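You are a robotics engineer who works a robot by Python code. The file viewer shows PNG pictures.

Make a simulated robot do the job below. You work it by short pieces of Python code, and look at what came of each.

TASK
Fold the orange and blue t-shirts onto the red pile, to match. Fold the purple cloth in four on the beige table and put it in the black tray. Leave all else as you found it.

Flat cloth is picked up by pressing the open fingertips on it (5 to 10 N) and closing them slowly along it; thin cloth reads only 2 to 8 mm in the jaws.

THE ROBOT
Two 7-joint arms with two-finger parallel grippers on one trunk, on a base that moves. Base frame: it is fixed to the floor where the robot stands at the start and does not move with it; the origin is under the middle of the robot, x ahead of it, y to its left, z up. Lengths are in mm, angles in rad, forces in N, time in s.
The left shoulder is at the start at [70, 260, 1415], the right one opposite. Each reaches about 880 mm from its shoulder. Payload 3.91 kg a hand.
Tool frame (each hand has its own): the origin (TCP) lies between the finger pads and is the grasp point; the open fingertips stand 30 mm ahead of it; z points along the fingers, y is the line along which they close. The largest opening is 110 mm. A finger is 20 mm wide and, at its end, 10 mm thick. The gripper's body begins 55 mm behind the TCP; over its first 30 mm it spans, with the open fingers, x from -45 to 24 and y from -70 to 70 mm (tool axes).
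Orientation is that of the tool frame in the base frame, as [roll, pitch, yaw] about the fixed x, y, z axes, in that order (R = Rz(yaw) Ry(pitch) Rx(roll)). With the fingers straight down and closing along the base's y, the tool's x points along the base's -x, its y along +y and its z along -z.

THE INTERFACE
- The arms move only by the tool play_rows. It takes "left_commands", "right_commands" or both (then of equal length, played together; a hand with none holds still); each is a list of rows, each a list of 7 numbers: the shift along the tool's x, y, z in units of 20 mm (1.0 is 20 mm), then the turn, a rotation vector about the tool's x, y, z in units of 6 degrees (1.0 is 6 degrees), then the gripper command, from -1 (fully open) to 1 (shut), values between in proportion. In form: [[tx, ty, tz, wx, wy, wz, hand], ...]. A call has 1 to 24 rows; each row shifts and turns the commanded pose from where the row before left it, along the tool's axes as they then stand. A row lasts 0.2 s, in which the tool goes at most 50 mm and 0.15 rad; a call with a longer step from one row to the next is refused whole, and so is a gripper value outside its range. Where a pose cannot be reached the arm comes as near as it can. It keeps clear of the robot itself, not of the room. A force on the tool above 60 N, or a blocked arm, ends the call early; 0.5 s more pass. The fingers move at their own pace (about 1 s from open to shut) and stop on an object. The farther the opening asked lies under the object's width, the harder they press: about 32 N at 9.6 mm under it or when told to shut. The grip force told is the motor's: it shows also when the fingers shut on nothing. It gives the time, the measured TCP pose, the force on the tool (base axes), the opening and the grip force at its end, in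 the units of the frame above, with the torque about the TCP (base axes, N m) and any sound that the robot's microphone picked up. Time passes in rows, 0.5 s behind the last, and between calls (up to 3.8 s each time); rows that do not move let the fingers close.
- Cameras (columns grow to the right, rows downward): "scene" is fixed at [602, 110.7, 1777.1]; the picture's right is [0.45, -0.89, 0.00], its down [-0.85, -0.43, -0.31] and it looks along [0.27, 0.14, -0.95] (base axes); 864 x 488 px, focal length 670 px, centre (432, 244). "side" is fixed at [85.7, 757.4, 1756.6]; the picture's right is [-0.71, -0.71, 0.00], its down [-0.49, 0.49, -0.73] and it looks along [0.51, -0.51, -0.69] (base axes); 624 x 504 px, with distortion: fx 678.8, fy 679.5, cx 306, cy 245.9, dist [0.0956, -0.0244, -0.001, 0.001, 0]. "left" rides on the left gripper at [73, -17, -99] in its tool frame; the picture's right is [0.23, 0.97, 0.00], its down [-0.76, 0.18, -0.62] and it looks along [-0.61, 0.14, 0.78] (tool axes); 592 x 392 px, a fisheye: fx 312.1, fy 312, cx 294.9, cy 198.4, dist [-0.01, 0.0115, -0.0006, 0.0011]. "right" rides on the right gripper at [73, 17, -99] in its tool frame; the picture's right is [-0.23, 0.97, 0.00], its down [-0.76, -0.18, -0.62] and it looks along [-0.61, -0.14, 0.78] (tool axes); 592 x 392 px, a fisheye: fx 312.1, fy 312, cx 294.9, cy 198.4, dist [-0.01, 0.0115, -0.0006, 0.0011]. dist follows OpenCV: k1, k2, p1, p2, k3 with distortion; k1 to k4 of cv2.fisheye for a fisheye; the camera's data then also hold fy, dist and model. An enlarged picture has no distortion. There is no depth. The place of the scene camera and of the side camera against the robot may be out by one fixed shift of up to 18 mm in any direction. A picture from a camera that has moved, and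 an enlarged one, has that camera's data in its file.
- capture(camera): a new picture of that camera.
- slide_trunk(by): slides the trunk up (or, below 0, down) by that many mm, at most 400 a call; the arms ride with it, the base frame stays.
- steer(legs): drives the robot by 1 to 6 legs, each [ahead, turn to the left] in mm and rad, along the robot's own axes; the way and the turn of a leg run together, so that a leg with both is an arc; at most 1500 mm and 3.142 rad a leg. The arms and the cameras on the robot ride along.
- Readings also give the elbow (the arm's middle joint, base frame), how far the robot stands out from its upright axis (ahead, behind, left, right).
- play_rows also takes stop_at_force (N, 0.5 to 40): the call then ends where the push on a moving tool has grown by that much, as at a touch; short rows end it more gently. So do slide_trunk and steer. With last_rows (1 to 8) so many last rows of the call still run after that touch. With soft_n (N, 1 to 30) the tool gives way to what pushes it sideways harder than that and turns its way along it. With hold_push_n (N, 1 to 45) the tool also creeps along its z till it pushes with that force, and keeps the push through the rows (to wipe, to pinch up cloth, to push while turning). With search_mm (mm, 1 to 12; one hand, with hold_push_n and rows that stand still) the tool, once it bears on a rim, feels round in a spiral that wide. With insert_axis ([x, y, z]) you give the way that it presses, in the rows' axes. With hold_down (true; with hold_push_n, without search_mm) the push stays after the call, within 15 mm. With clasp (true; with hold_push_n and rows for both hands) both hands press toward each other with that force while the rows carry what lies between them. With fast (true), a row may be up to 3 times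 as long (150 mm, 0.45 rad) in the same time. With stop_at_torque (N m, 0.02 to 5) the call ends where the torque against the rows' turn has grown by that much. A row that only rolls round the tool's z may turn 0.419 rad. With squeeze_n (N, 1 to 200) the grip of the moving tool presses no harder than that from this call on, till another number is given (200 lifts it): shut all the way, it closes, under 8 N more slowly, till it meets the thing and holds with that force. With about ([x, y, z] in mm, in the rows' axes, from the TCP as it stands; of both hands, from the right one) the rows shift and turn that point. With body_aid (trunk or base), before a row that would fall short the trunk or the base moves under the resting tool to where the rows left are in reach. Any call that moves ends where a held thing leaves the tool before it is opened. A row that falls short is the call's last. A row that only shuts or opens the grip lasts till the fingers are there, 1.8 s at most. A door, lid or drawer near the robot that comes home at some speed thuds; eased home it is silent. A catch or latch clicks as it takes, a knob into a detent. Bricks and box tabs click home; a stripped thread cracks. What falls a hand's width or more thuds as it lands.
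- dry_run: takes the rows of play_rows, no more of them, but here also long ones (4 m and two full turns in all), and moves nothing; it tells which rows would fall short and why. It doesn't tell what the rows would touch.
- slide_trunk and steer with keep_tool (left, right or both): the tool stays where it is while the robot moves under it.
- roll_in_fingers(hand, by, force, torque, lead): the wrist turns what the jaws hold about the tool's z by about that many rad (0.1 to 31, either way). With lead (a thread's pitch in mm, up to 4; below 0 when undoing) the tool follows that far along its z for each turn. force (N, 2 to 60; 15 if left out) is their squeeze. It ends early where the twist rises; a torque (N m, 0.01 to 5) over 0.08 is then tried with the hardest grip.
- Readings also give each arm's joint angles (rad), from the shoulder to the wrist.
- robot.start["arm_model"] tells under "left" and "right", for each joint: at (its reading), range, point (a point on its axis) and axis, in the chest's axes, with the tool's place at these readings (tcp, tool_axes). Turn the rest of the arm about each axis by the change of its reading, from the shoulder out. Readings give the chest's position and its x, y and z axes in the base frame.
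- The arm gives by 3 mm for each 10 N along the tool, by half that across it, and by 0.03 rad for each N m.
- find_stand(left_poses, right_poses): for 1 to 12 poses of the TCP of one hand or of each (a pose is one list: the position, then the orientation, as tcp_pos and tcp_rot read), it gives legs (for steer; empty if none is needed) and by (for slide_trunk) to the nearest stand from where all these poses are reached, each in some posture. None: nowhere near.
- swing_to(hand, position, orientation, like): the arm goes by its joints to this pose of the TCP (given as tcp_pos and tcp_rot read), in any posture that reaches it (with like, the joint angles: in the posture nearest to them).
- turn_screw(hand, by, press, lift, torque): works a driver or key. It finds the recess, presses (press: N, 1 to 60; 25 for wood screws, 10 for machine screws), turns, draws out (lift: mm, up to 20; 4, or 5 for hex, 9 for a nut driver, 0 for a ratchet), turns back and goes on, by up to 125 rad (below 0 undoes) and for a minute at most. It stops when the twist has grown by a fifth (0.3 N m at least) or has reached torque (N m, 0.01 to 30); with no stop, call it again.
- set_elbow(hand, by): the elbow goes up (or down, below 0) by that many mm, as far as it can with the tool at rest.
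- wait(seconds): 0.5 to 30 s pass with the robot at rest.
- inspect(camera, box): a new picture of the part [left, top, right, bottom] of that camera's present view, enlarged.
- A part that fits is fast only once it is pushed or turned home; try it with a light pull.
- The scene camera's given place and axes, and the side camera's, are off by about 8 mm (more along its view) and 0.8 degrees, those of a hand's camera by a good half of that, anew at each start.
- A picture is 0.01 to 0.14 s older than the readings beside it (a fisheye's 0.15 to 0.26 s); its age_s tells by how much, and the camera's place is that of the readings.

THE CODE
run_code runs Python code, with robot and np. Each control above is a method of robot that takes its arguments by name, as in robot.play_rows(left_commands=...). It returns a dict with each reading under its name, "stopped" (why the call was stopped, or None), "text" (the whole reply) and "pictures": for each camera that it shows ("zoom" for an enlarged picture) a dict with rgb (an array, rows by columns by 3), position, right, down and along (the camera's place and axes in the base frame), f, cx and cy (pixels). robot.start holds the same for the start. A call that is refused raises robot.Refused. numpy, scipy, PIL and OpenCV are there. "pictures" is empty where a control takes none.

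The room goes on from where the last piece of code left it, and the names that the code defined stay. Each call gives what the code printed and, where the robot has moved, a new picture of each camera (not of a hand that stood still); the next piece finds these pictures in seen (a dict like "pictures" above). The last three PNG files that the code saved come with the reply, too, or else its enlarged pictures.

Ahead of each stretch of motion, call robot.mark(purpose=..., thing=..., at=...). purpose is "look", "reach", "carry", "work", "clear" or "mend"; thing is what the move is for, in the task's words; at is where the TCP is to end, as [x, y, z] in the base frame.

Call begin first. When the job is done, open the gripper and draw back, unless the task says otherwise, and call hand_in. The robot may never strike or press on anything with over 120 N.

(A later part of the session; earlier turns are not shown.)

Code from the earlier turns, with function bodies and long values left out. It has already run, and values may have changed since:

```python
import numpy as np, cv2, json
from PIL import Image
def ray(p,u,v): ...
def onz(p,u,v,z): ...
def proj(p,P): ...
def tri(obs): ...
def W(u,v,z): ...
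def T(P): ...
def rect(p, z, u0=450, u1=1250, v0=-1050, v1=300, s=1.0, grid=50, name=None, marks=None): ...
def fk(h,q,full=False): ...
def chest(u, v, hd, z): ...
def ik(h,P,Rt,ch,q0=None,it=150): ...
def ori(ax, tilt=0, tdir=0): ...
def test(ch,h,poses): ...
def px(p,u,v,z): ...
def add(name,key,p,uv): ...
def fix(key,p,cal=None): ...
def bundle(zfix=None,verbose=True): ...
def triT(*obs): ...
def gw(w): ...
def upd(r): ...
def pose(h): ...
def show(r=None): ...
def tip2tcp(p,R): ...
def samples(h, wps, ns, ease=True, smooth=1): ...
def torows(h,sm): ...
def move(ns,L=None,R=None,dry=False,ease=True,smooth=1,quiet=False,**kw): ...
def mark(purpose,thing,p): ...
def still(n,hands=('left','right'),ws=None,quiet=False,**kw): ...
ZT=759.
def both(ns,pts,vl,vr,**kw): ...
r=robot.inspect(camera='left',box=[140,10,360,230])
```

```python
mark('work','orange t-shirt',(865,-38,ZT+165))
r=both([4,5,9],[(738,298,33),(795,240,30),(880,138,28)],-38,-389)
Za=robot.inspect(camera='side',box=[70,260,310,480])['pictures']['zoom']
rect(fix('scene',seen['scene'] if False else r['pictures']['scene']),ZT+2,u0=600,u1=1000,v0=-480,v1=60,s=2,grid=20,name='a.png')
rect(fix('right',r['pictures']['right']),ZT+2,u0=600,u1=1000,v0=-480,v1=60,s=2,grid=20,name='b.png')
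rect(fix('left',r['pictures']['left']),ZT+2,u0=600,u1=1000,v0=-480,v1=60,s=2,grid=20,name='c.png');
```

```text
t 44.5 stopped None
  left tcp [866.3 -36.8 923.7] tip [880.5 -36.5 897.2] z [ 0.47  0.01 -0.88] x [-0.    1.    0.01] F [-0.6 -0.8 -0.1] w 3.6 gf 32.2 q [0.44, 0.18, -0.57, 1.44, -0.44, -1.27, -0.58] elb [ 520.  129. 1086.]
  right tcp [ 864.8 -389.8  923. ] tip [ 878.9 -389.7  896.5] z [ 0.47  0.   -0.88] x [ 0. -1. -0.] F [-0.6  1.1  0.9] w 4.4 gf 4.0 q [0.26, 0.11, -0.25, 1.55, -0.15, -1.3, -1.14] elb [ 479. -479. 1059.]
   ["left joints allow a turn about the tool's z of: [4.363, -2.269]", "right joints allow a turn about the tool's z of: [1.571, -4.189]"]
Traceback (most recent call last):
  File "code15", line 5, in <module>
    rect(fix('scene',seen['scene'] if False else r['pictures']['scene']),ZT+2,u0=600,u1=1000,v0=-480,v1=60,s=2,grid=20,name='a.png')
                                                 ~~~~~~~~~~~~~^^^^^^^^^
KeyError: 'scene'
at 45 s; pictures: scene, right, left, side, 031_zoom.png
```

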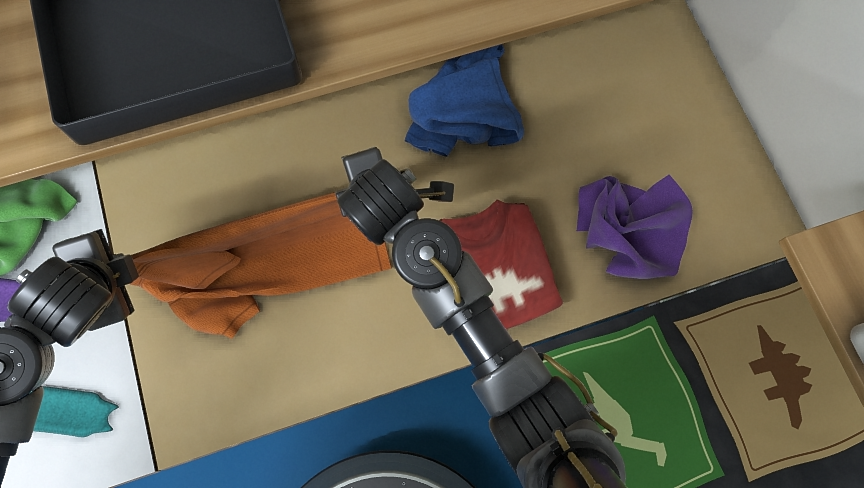

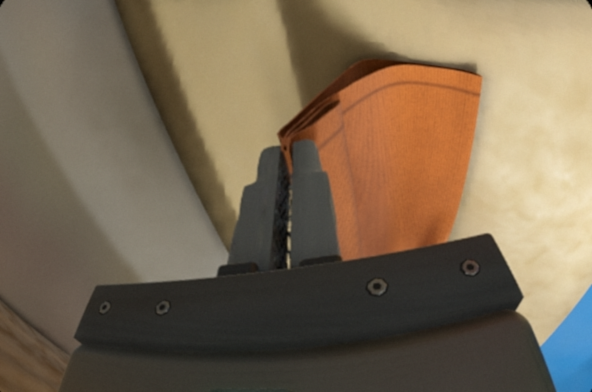

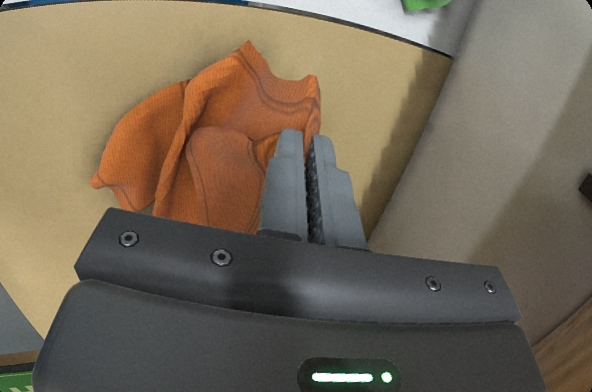

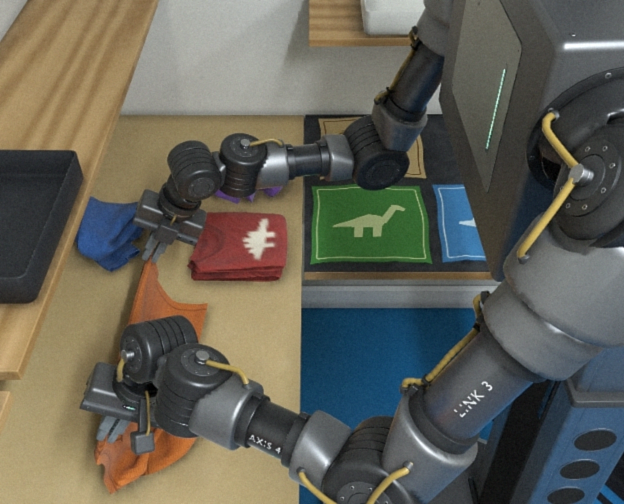

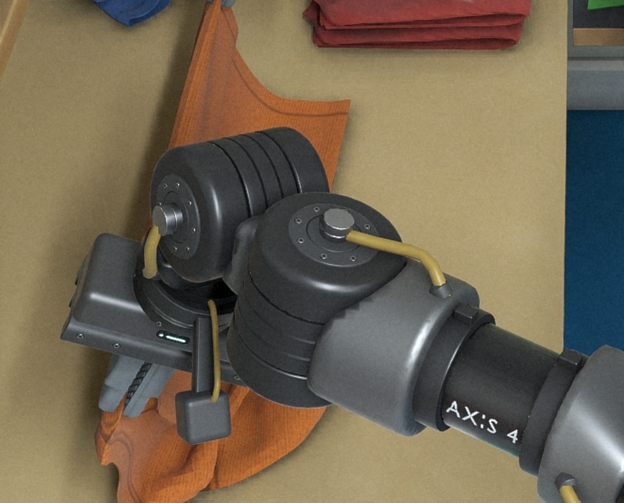

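```python
def cap(c): return robot.capture(camera=c)['pictures'][c]
def zoom(c,box): return robot.inspect(camera=c,box=box)['pictures']['zoom']
def save(p,n): Image.fromarray(p['rgb']).save(n)
Za=zoom('scene',[110,180,400,350])
rect(fix('scene',Za),ZT+2,u0=660,u1=1000,v0=-440,v1=40,s=2.4,grid=20,name='a.png')
Zb=zoom('left',[80,30,330,240]);save(Zb,'b.png')
rect(fix('right',seen['right']),ZT+2,u0=660,u1=1000,v0=-440,v1=40,s=2.4,grid=20,name='c.png');
```

```text
at 45 s; pictures: a.png, b.png, c.png
```

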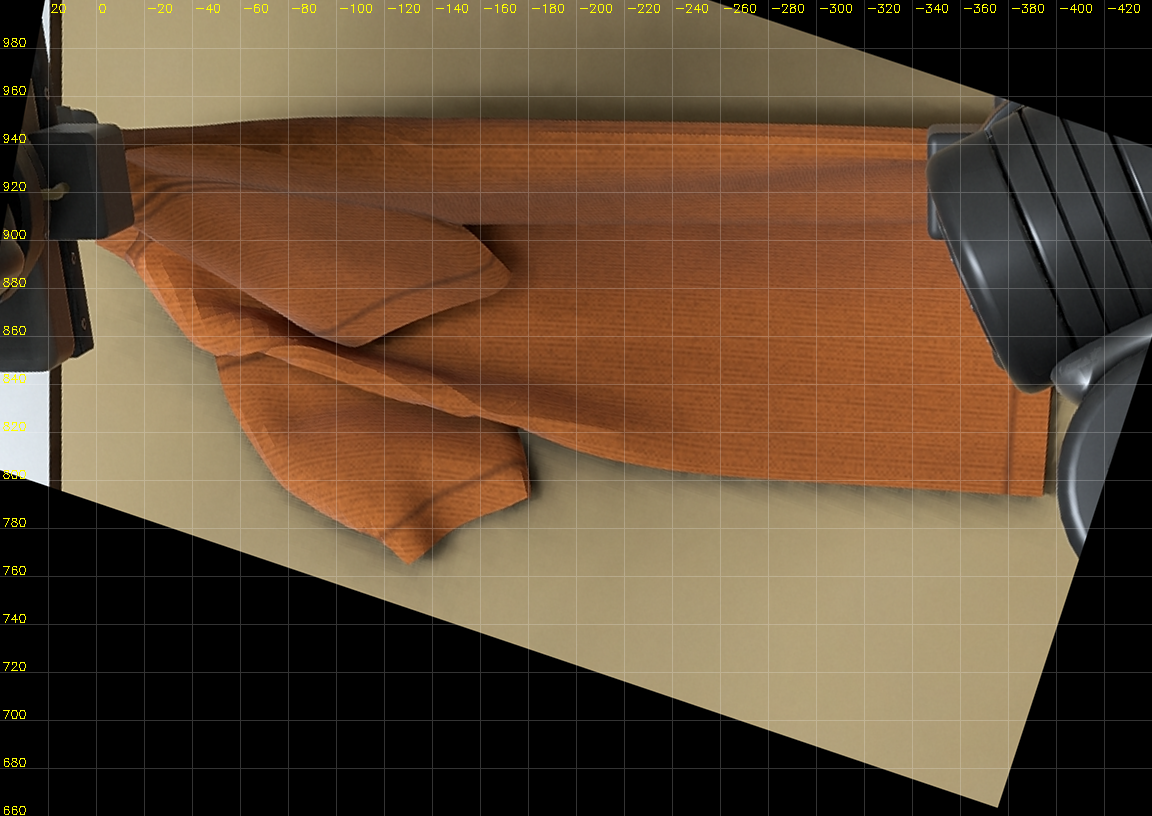

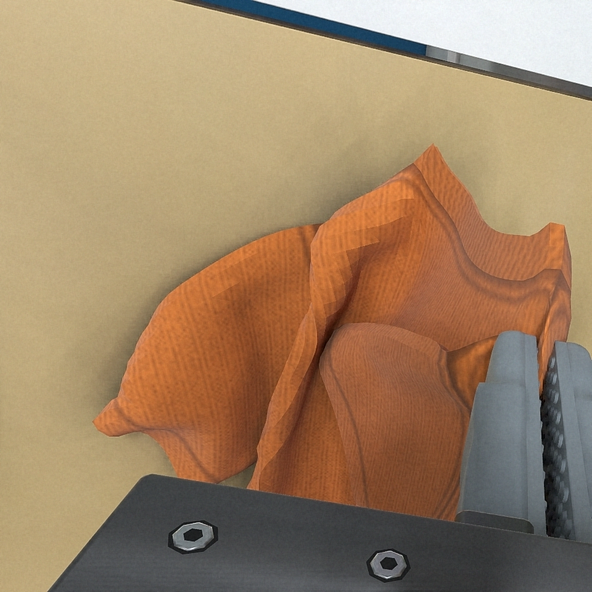

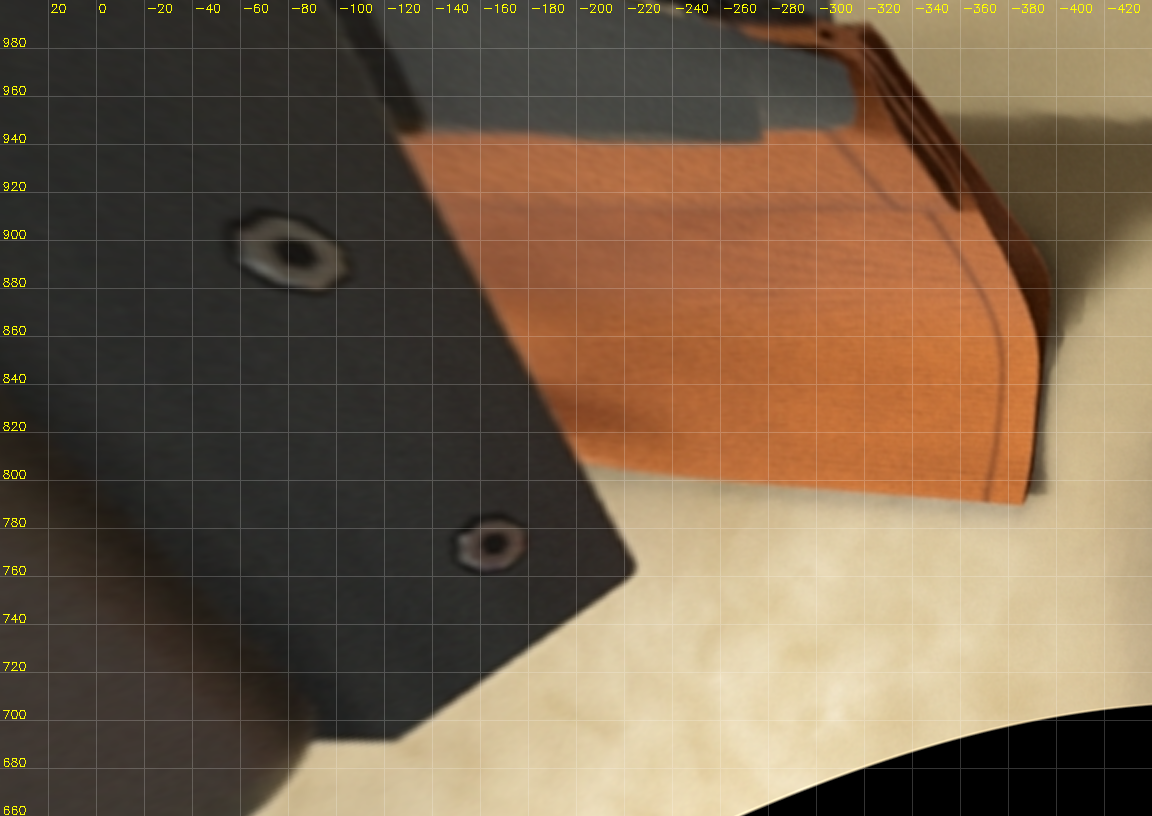

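```python
mark('mend','orange t-shirt',(775,-38,ZT+280))
r=both([4,6],[(852,190,29),(790,256,31)],-38,-389)
Za=zoom('scene',[90,190,400,370]);save(Za,'a.png')
Zb=zoom('left',[80,30,330,240]);save(Zb,'b.png')
```

```text
t 47.3 stopped None
  left tcp [ 773.9  -38.  1040.3] tip [ 789.2  -38.  1014.5] z [ 0.51  0.   -0.86] x [-0.  1.  0.] F [-0.3 -0.6 -0.5] w 3.6 gf 31.8 q [0.18, -0.03, -0.21, 2.04, -0.63, -1.73, -0.77] elb [ 438.   56. 1049.]
  right tcp [ 775.3 -389.3 1040.8] tip [ 790.6 -389.4 1015. ] z [ 0.51 -0.   -0.86] x [ 0. -1.  0.] F [-0.6  0.8  0.6] w 4.4 gf 4.2 q [0.12, 0.08, -0.19, 2.12, -0.16, -1.7, -1.19] elb [ 426. -470. 1044.]
   ["left joints allow a turn about the tool's z of: [1.222, -4.189]", "right joints allow a turn about the tool's z of: [4.538, -1.92]"]
at 48 s; pictures: scene, right, left, side, a.png, b.png
```

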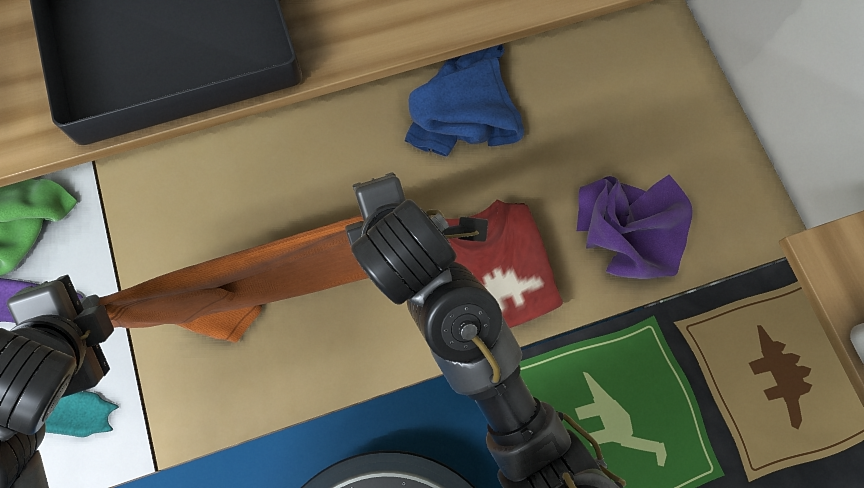

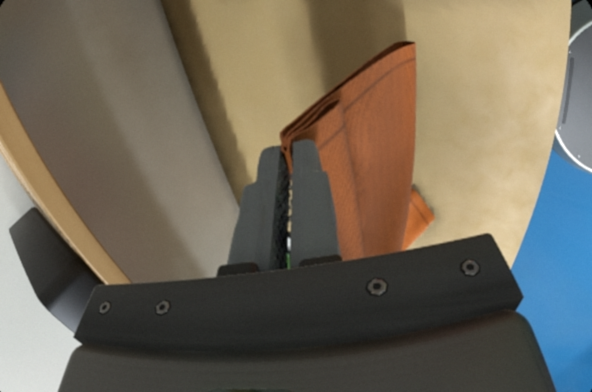

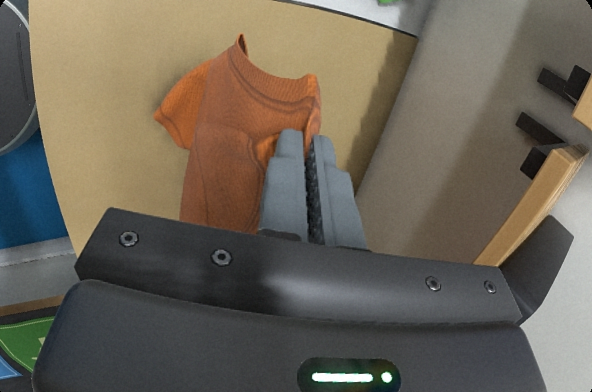

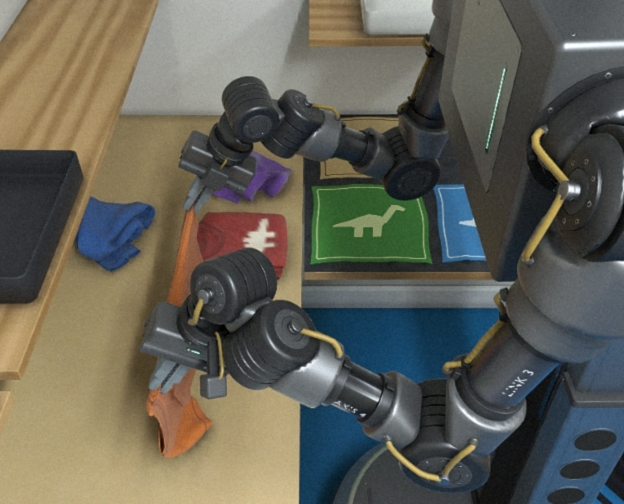

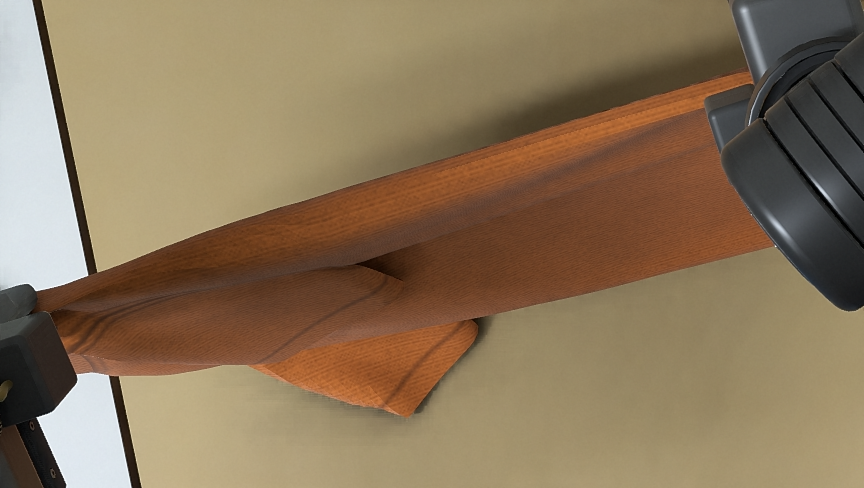

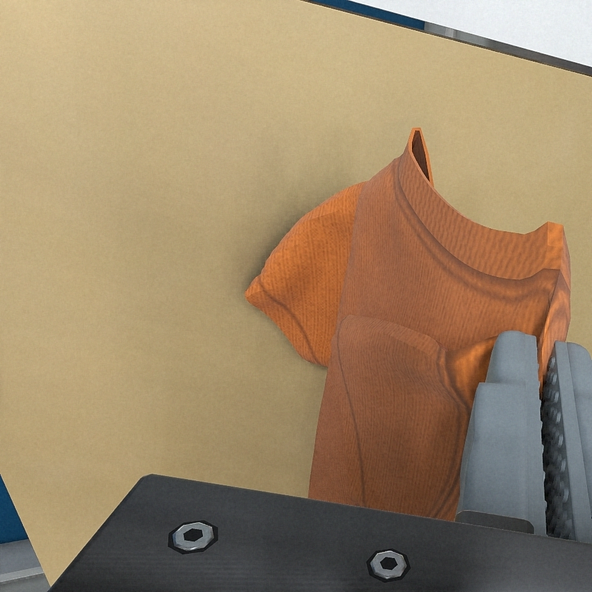

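```python
def overlay(key,p,lines,name,sc_=2):
    im=cv2.resize(np.ascontiguousarray(p['rgb']),None,fx=sc_,fy=sc_,interpolation=cv2.INTER_CUBIC)
    for a,b,col in lines:
        P=np.array([W(*(np.array(a)+(np.array(b)-np.array(a))*t)) for t in np.linspace(0,1,60)])
        q=(proj(fix(key,p),P)+0.5)*sc_-0.5
        for x,y in q:
            if abs(x)<5000 and abs(y)<5000: cv2.circle(im,(int(round(x)),int(round(y))),1,col,-1)
    Image.fromarray(im).save(name)
ln=[((935,100,1082),(935,-900,1082),(255,0,0)),((935,100,1102),(935,-900,1102),(0,255,0)),((941,-95,1152),(941,-349,1152),(0,255,255)),((941,-95,1152),(1200,-95,1152),(0,255,255)),((941,-349,1152),(1200,-349,1152),(0,255,255)),((612,100,759),(612,-900,759),(255,255,0)),((1210,100,759),(1210,-900,759),(255,255,0))]
overlay('left',seen['left'],ln,'a.png');overlay('right',seen['right'],ln,'b.png')
print(T(onz(fix('scene',Za),408,416,760)),T(onz(fix('scene',Za),478,321,760)))
```

```text
[ 755.67423116 -134.15844665  760.        ] [ 796.04768545 -184.93715672  760.        ]
at 48 s; pictures: a.png, b.png
```

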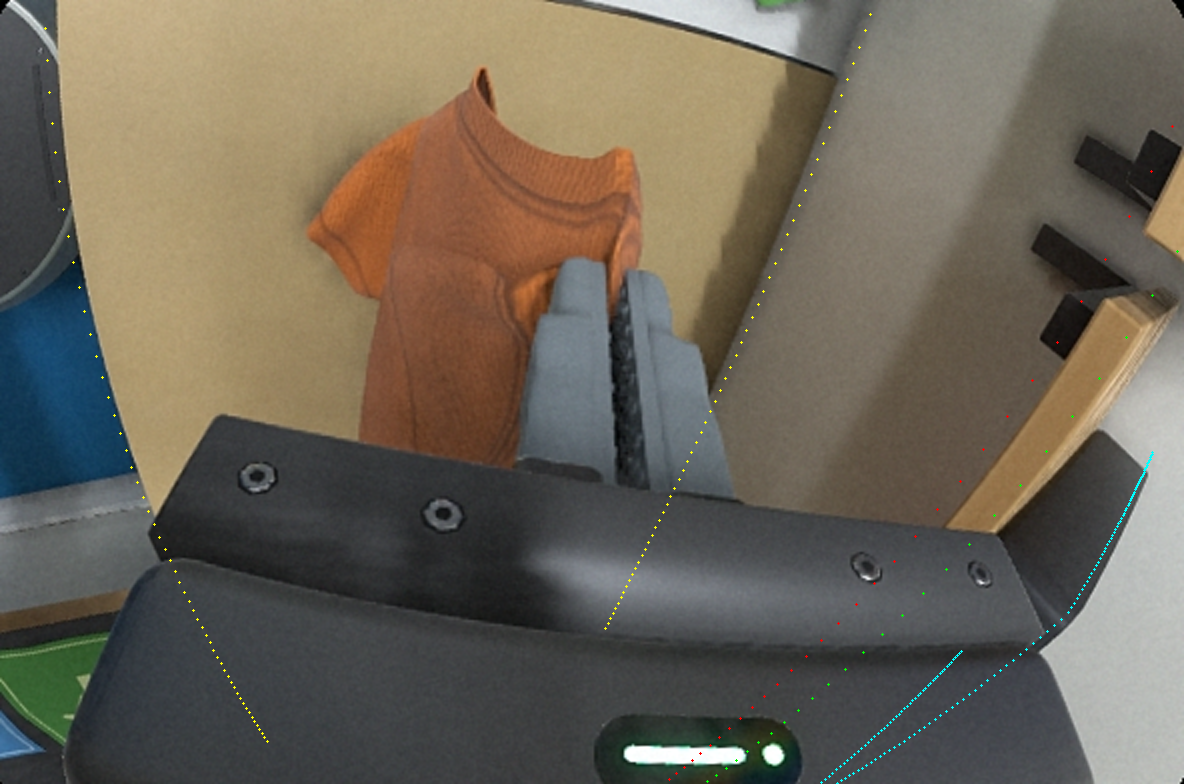

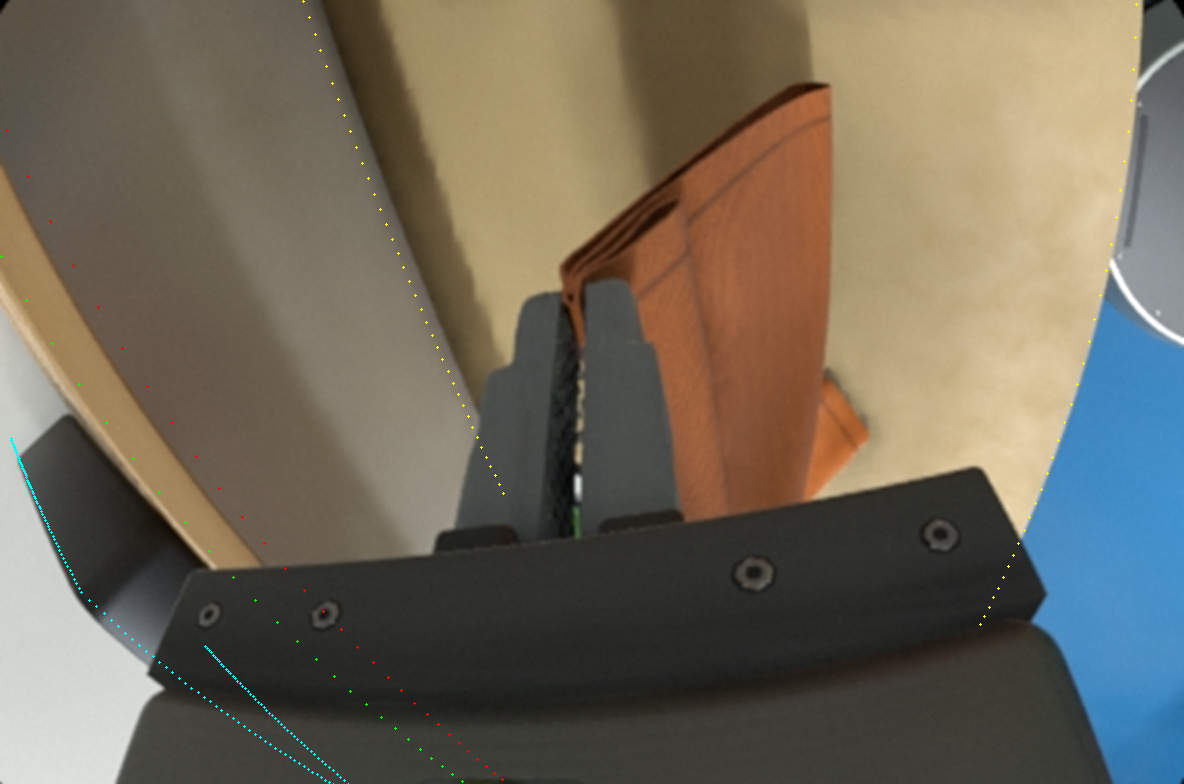

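```python
mark('work','orange t-shirt',(910,-38,ZT+165))
r=both([5,5,6],[(850,252,36),(893,205,41),(930,143,43)],-38,-389)
Za=zoom('scene',[100,160,400,340])
rect(fix('scene',Za),ZT+2,u0=680,u1=1040,v0=-440,v1=40,s=2.4,grid=20,name='a.png')
rect(fix('right',cap('right')),ZT+2,u0=680,u1=1040,v0=-440,v1=40,s=2.4,grid=20,name='c.png');
```

```text
t 51.5 stopped None
  left tcp [911.  -38.9 924.9] tip [931.6 -38.9 903. ] z [ 0.68 -0.   -0.73] x [0. 1. 0.] F [-0.1 -0.4 -0.5] w 3.6 gf 32.0 q [0.62, 0.33, -1.07, 1.36, -0.09, -0.99, -0.42] elb [ 564.  175. 1126.]
  right tcp [ 910.  -388.6  924. ] tip [ 930.5 -388.6  902.1] z [ 0.68 -0.   -0.73] x [-0. -1. -0.] F [-0.8  0.7  0.6] w 4.4 gf 3.6 q [0.34, 0.26, -0.55, 1.45, 0.04, -0.97, -0.99] elb [ 501. -527. 1076.]
   ["left joints allow a turn about the tool's z of: [4.189, -2.269]", "right joints allow a turn about the tool's z of: [1.396, -4.189]"]
at 52 s; pictures: scene, right, left, side, a.png, c.png
```

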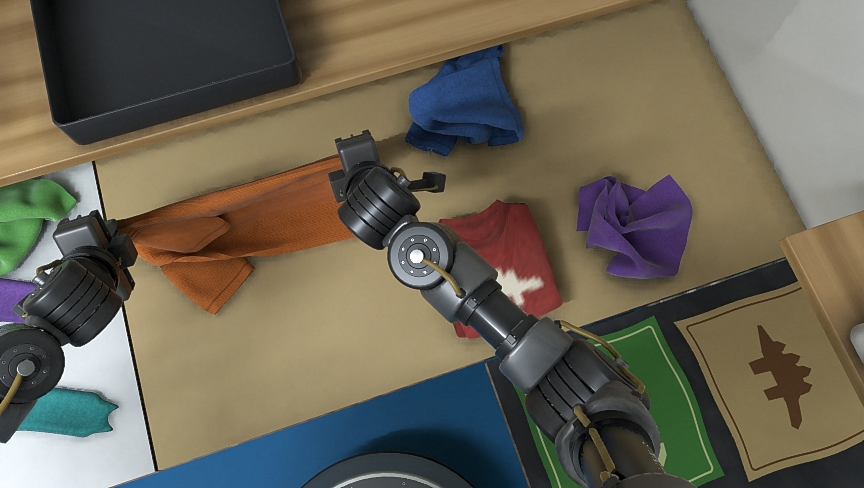

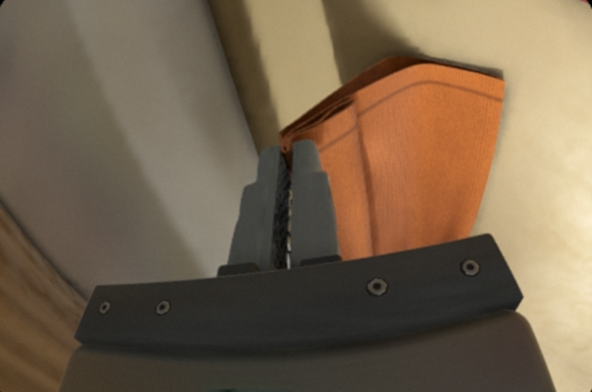

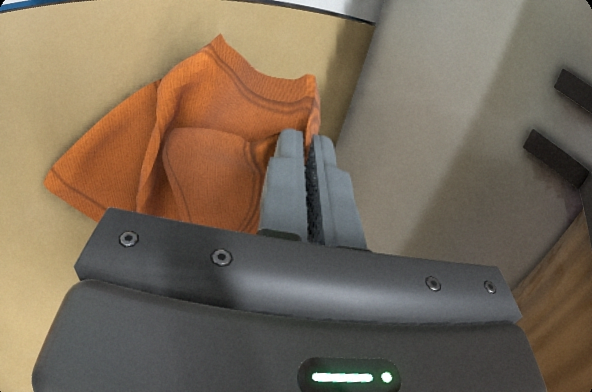

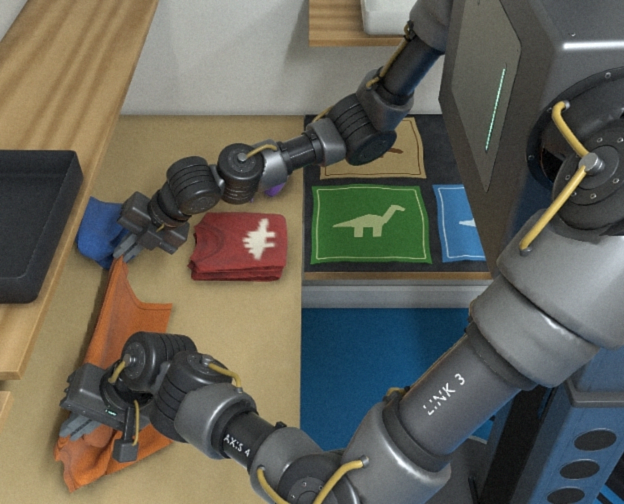

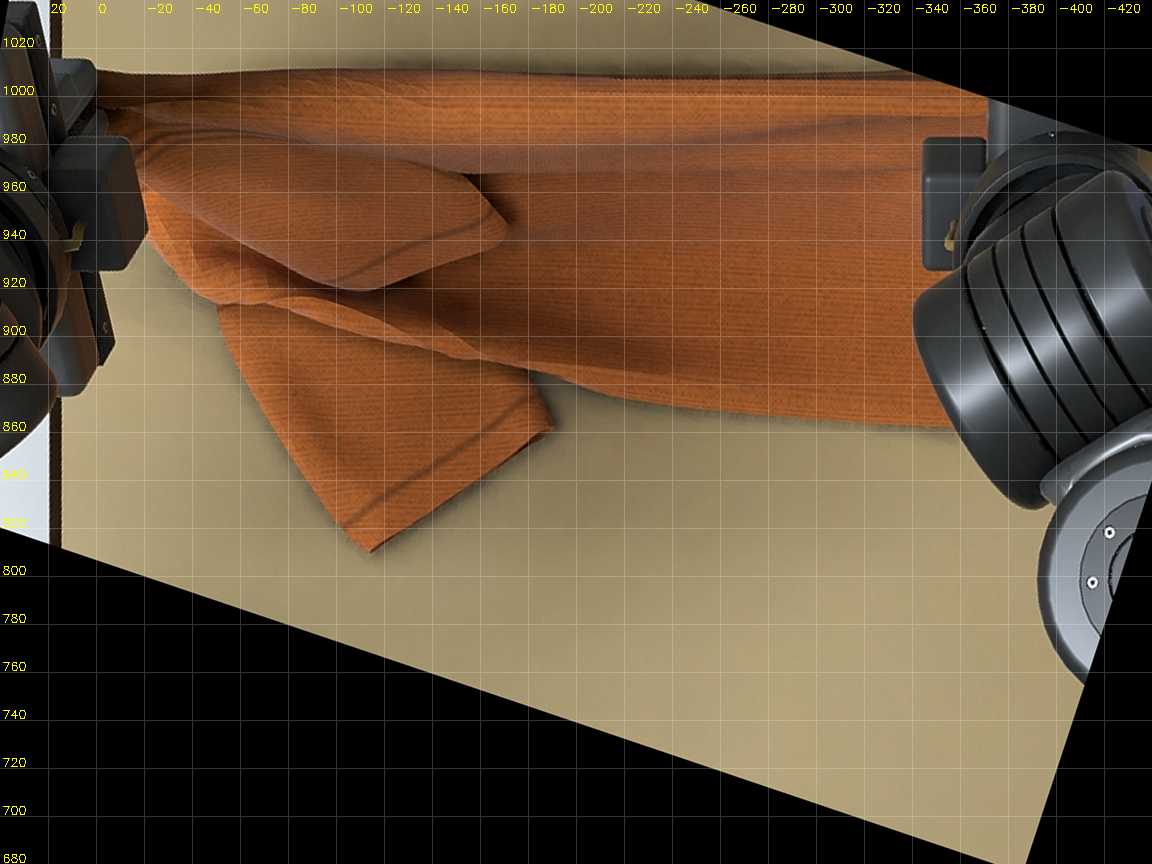

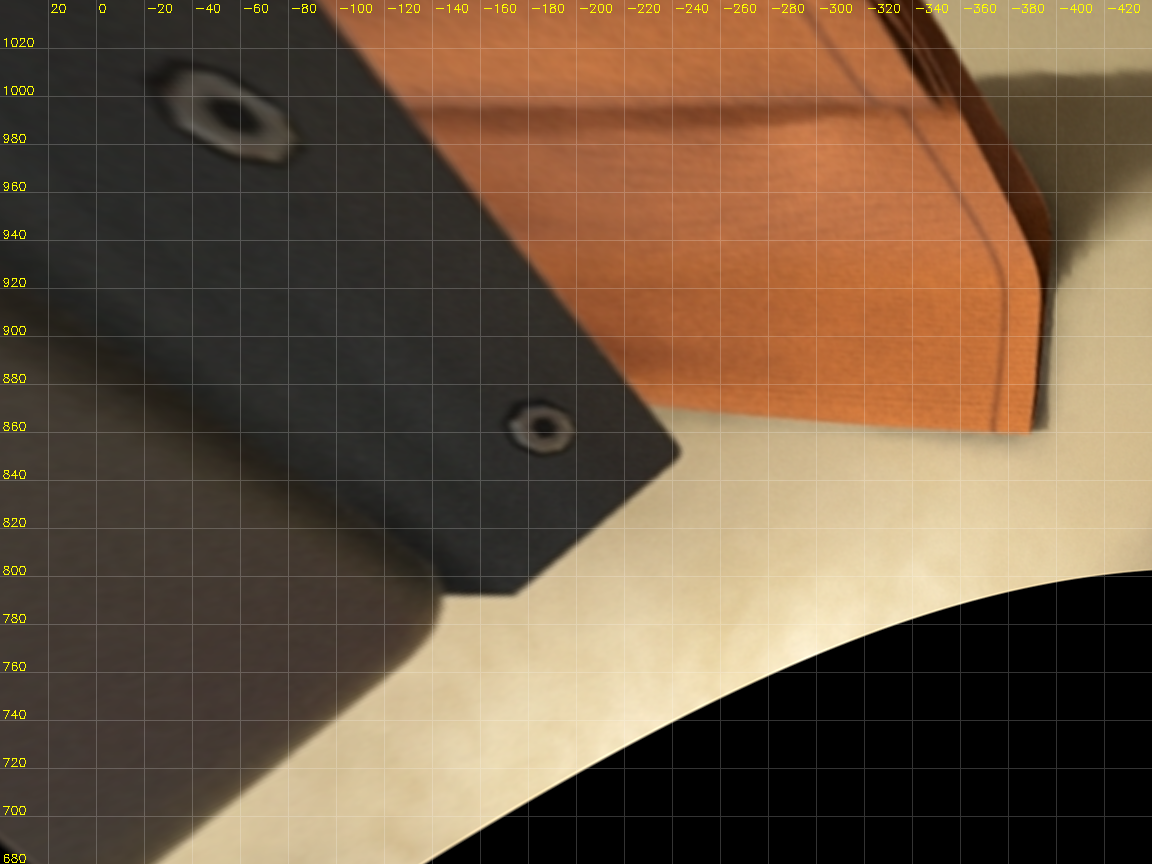

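```python
mark('work','orange t-shirt',(752,-38,ZT+36))
r=both([5,5,5],[(885,108,43),(828,62,43),(782,20,43)],-38,-389)
Za=zoom('scene',[110,170,420,350])
rect(fix('scene',Za),ZT+10,u0=680,u1=1040,v0=-440,v1=40,s=2.4,grid=20,name='a.png')
save(zoom('right',[100,20,400,260]),'b.png');save(zoom('left',[200,20,500,260]),'c.png')
```

```text
t 55.5 stopped None
  left tcp [760.9 -37.5 801. ] tip [781.4 -37.6 779.1] z [ 0.68 -0.   -0.73] x [0. 1. 0.] F [-0.6 -0.5 -0.2] w 3.6 gf 32.1 q [0.42, 0.39, -1.47, 1.37, 0.47, -0.88, -0.49] elb [ 489.  189. 1087.]
  right tcp [ 760.9 -389.8  801.2] tip [ 781.4 -389.7  779.3] z [ 0.68  0.   -0.73] x [ 0.01 -1.    0.  ] F [-0.5  0.8  1. ] w 4.4 gf 4.6 q [0.04, 0.32, -0.74, 1.45, 0.36, -0.7, -1.04] elb [ 390. -546. 1051.]
   ["left joints allow a turn about the tool's z of: [4.014, -3.142]", "right joints allow a turn about the tool's z of: [1.92, -3.84]"]
at 56 s; pictures: scene, right, left, side, a.png, b.png, c.png
```

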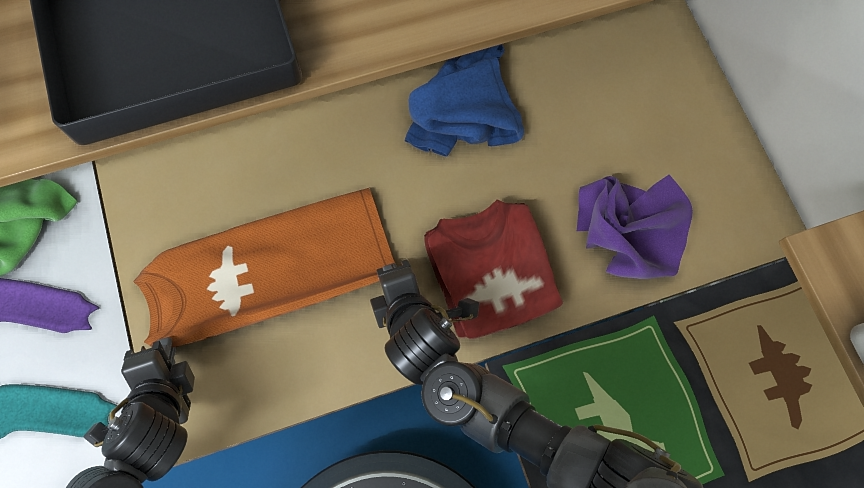

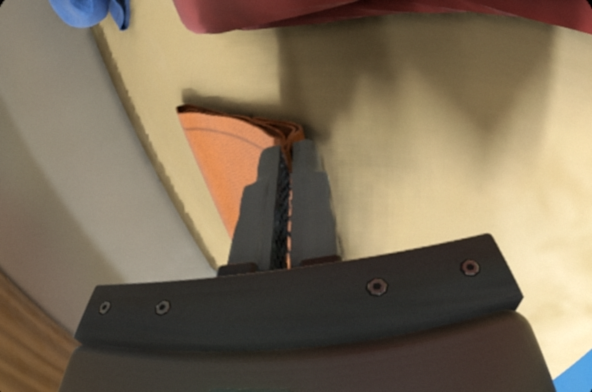

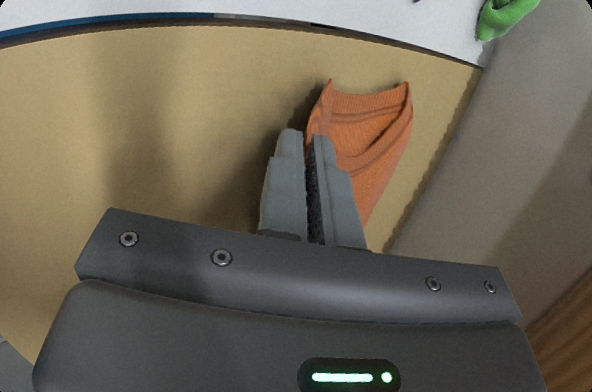

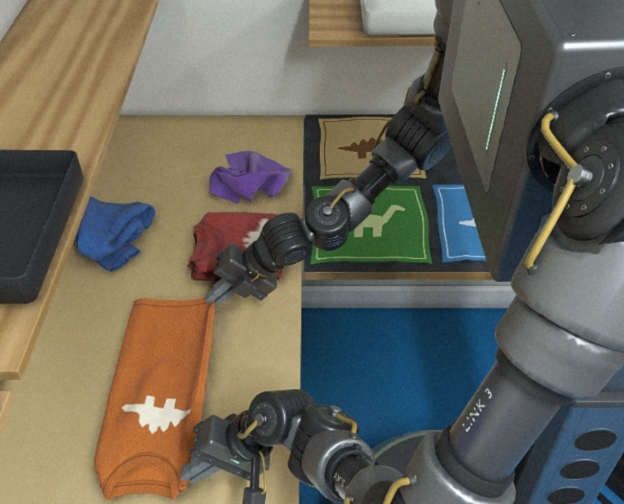

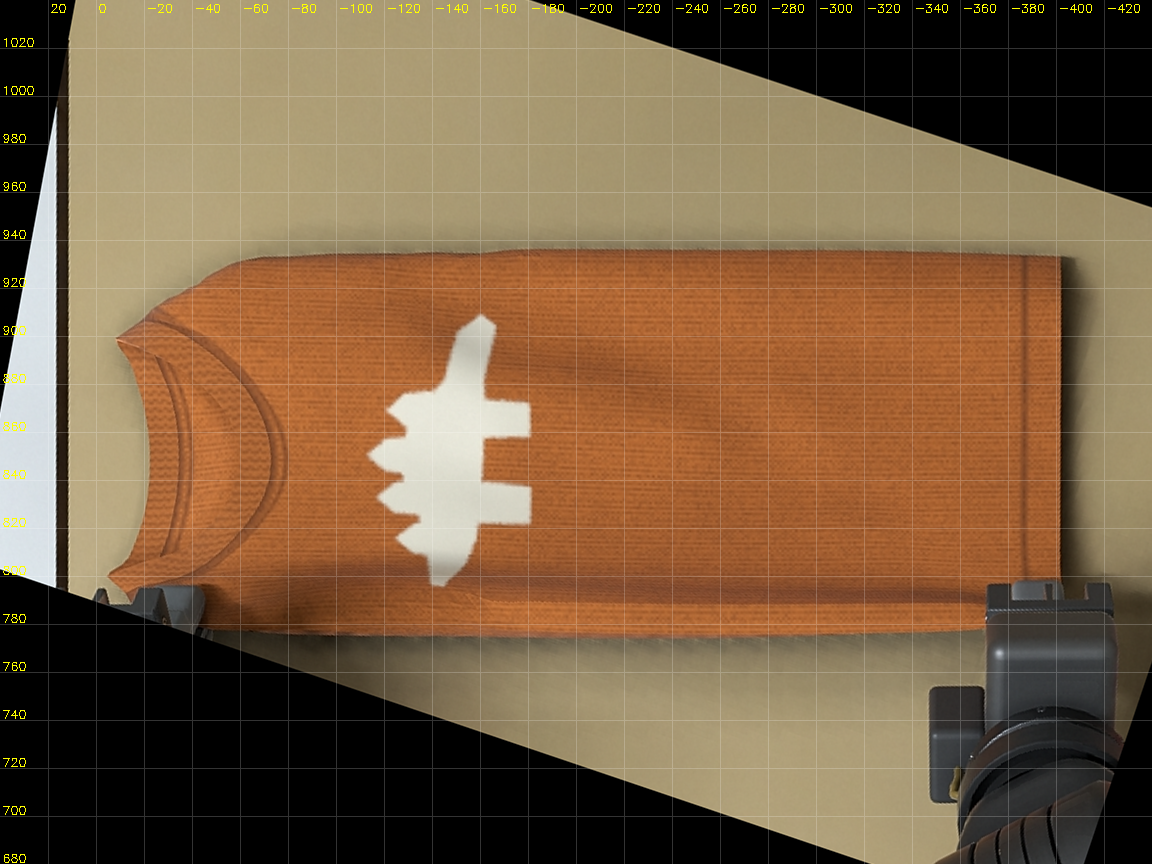

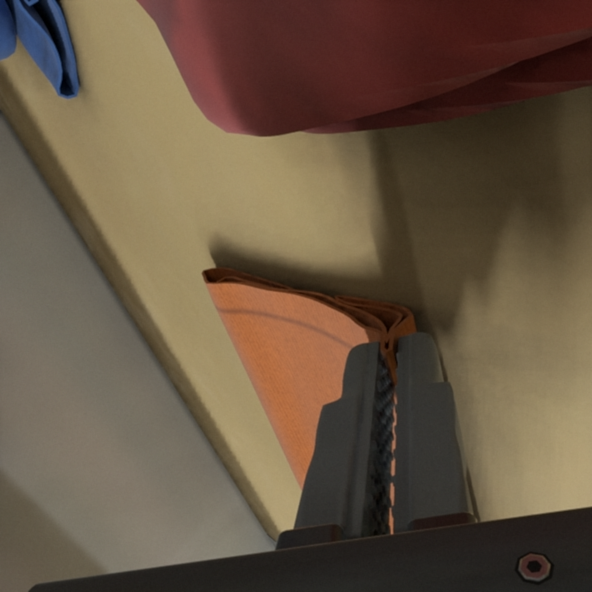

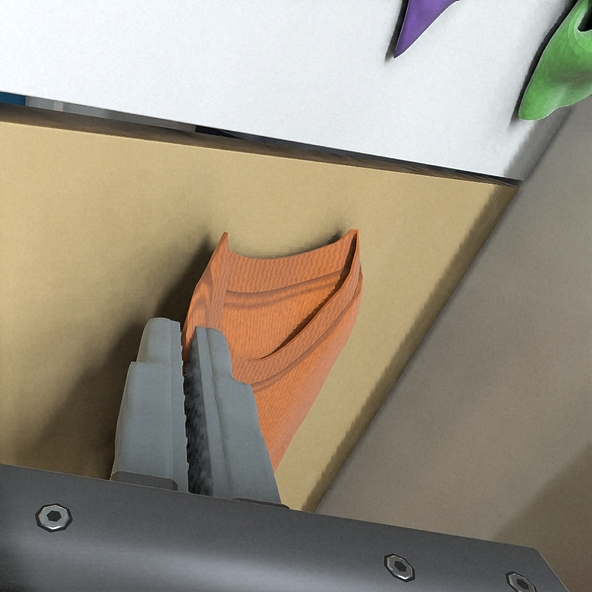

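```python
mark('clear','orange t-shirt',(715,-38,ZT+80))
def bothw(ns,pts,vl,vr,**kw):
    return move(ns,L=[((u,vl,ZT+h),ori(90,t,0),w) for u,h,t,w in pts],R=[((u,vr,ZT+h),ori(-90,t,0),w) for u,h,t,w in pts],**kw)
r=bothw([3,1,3,4],[(776,14,45,None),(776,14,45,18),(752,17,45,18),(735,60,36,18)],-38,-389,smooth=0)
Za=zoom('scene',[110,170,420,370])
rect(fix('scene',Za),ZT+8,u0=680,u1=1040,v0=-440,v1=40,s=2.4,grid=20,name='a.png')
save(zoom('side',[80,280,280,504]),'b.png')
for st in [(350,-190,5,1340),(330,-190,0,1320)]:
    ch=chest(*st);print(st)
    test(ch,'left',[((783,-211,792),ori(180,10,0)),((700,-211,1050),ori(160,20,0))])
    test(ch,'right',[((918,-211,792),ori(-50)),((918,-211,792),ori(0)),((830,-260,1050),ori(-20,10,0))])
for st in [(350,-190,-40,1340),(330,-190,-35,1400)]:
    ch=chest(*st);print(st)
    for h,v,ax in [('left',-478,90),('right',-612,-90)]:
        test(ch,h,[((830,v,1040),ori(ax,25,0)),((740,v,920),ori(ax,30,0)),((630,v,830),ori(ax,40,0))])
```

```text
t 58.5 stopped None
  left tcp [717.3 -37.9 843.2] tip [735. -38. 819.] z [ 0.59 -0.   -0.81] x [ 0.01  1.   -0.  ] F [-0.8 -0.4 -0.2] w 18.5 gf 0.0 q [0.39, 0.48, -1.4, 1.67, 0.36, -1.12, -0.5] elb [ 474.  223. 1094.]
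  right tcp [ 717.4 -388.9  843.9] tip [ 735.  -389.   819.6] z [ 0.59 -0.   -0.81] x [-0. -1.  0.] F [-0.6  0.1  0.7] w 18.5 gf 0.0 q [-0.04, 0.38, -0.72, 1.74, 0.37, -0.99, -1.09] elb [ 363. -568. 1055.]
   ["left joints allow a turn about the tool's z of: [4.363, -2.967]", "right joints allow a turn about the tool's z of: [1.745, -4.014]"]
(350, -190, 5, 1340)
left (783, -211, 792) err 0 0.0 q [ 0.29 -0.15 -0.86  1.33 -0.07 -1.51  0.84] elbow [530.   8. 991.] wrist [ 750. -211.  979.]
left (700, -211, 1050) err 67 0.35 q [ 0.53 -0.13 -1.18  2.17  0.18 -1.99  0.62] elbow [ 600.   14. 1025.] wrist [ 630. -209. 1239.]
right (918, -211, 792) err 0 0.0 q [ 0.7  -0.08 -0.45  0.73 -0.94 -1.29 -0.86] elbow [ 701. -376. 1071.] wrist [ 918. -211.  982.]
right (918, -211, 792) err 0 0.0 q [ 0.79 -0.06 -0.64  0.63 -1.08 -1.11 -1.51] elbow [ 723. -377. 1094.] wrist [ 918. -211.  982.]
right (830, -260, 1050) err 76 0.4 q [ 0.46 -0.07 -0.46  2.09  0.07 -1.99 -2.3 ] elbow [ 631. -388. 1015.] wrist [ 791. -262. 1251.]
(330, -190, 0, 1320)
left (783, -211, 792) err 0 0.0 q [ 0.29 -0.12 -0.83  1.41  0.32 -1.58  0.52] elbow [526.   1. 969.] wrist [ 750. -211.  979.]
left (700, -211, 1050) err 85 0.45 q [ 0.61 -0.09 -1.14  2.23  0.26 -1.99  0.61] elbow [ 625.    7. 1021.] wrist [ 626. -206. 1244.]
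right (918, -211, 792) err 0 0.0 q [ 0.81 -0.2  -0.46  0.53 -0.73 -1.27 -1.1 ] elbow [ 685. -362. 1086.] wrist [ 918. -211.  982.]
right (918, -211, 792) err 0 0.0 q [ 0.87 -0.2  -0.55  0.44 -0.83 -1.17 -1.85] elbow [ 698. -360. 1103.] wrist [ 918. -211.  982.]
right (830, -260, 1050) err 70 0.37 q [ 0.55 -0.16 -0.47  1.95  0.05 -1.99 -2.34] elbow [ 618. -377. 1018.] wrist [ 792. -261. 1249.]
(350, -190, -40, 1340)
left (830, -478, 1040) err 32 0.17 q [ 0.67  0.02 -0.76  1.74  0.06 -1.99 -0.26] elbow [ 756. -209. 1058.] wrist [ 749. -478. 1215.]
left (740, -478, 920) err 0 0.0 q [ 0.58  0.04 -1.14  1.64  0.05 -1.97  0.12] elbow [ 730. -184. 1029.] wrist [ 645. -478. 1085.]
left (630, -478, 830) err 0 0.0 q [ 0.57 -0.11 -1.56  1.35 -0.02 -1.9   0.58] elbow [ 677. -222. 1027.] wrist [ 508. -478.  976.]
right (830, -612, 1040) err 0 0.0 q [ 0.64 -0.33 -0.16  1.45  0.04 -1.74 -2.  ] elbow [ 500. -489. 1073.] wrist [ 750. -612. 1212.]
right (740, -612, 920) err 0 0.0 q [ 0.37 -0.26  0.15  1.57 -1.05 -1.48 -1.31] elbow [ 418. -466. 1008.] wrist [ 645. -612. 1084.]
right (630, -612, 830) err 0 0.0 q [ 0.09  0.28 -0.3   1.73 -0.77 -0.84 -1.07] elbow [ 221. -547.  978.] wrist [ 508. -612.  976.]
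(330, -190, -35, 1400)
left (830, -478, 1040) err 0 0.0 q [ 0.65 -0.03 -0.82  1.53  0.05 -1.92 -0.27] elbow [ 719. -185. 1113.] wrist [ 750. -478. 1212.]
left (740, -478, 920) err 0 0.0 q [ 0.58 -0.02 -1.21  1.39  0.09 -1.73  0.07] elbow [ 692. -171. 1090.] wrist [ 645. -478. 1085.]
left (630, -478, 830) err 0 0.0 q [ 0.56 -0.21 -1.66  1.05  0.06 -1.64  0.52] elbow [ 629. -215. 1090.] wrist [ 508. -478.  976.]
right (830, -612, 1040) err 0 0.0 q [ 0.68 -0.22  0.06  1.26 -1.01 -1.55 -1.12] elbow [ 494. -523. 1131.] wrist [ 750. -612. 1212.]
right (740, -612, 920) err 0 0.0 q [ 0.45  0.18 -0.41  1.44 -0.96 -1.03 -0.78] elbow [ 360. -597. 1075.] wrist [ 645. -612. 1085.]
right (630, -612, 830) err 0 0.0 q [ 0.11  0.41 -0.53  1.56 -0.45 -0.64 -1.07] elbow [ 213. -592. 1052.] wrist [ 508. -612.  976.]
at 59 s; pictures: scene, right, left, side, a.png, b.png
```

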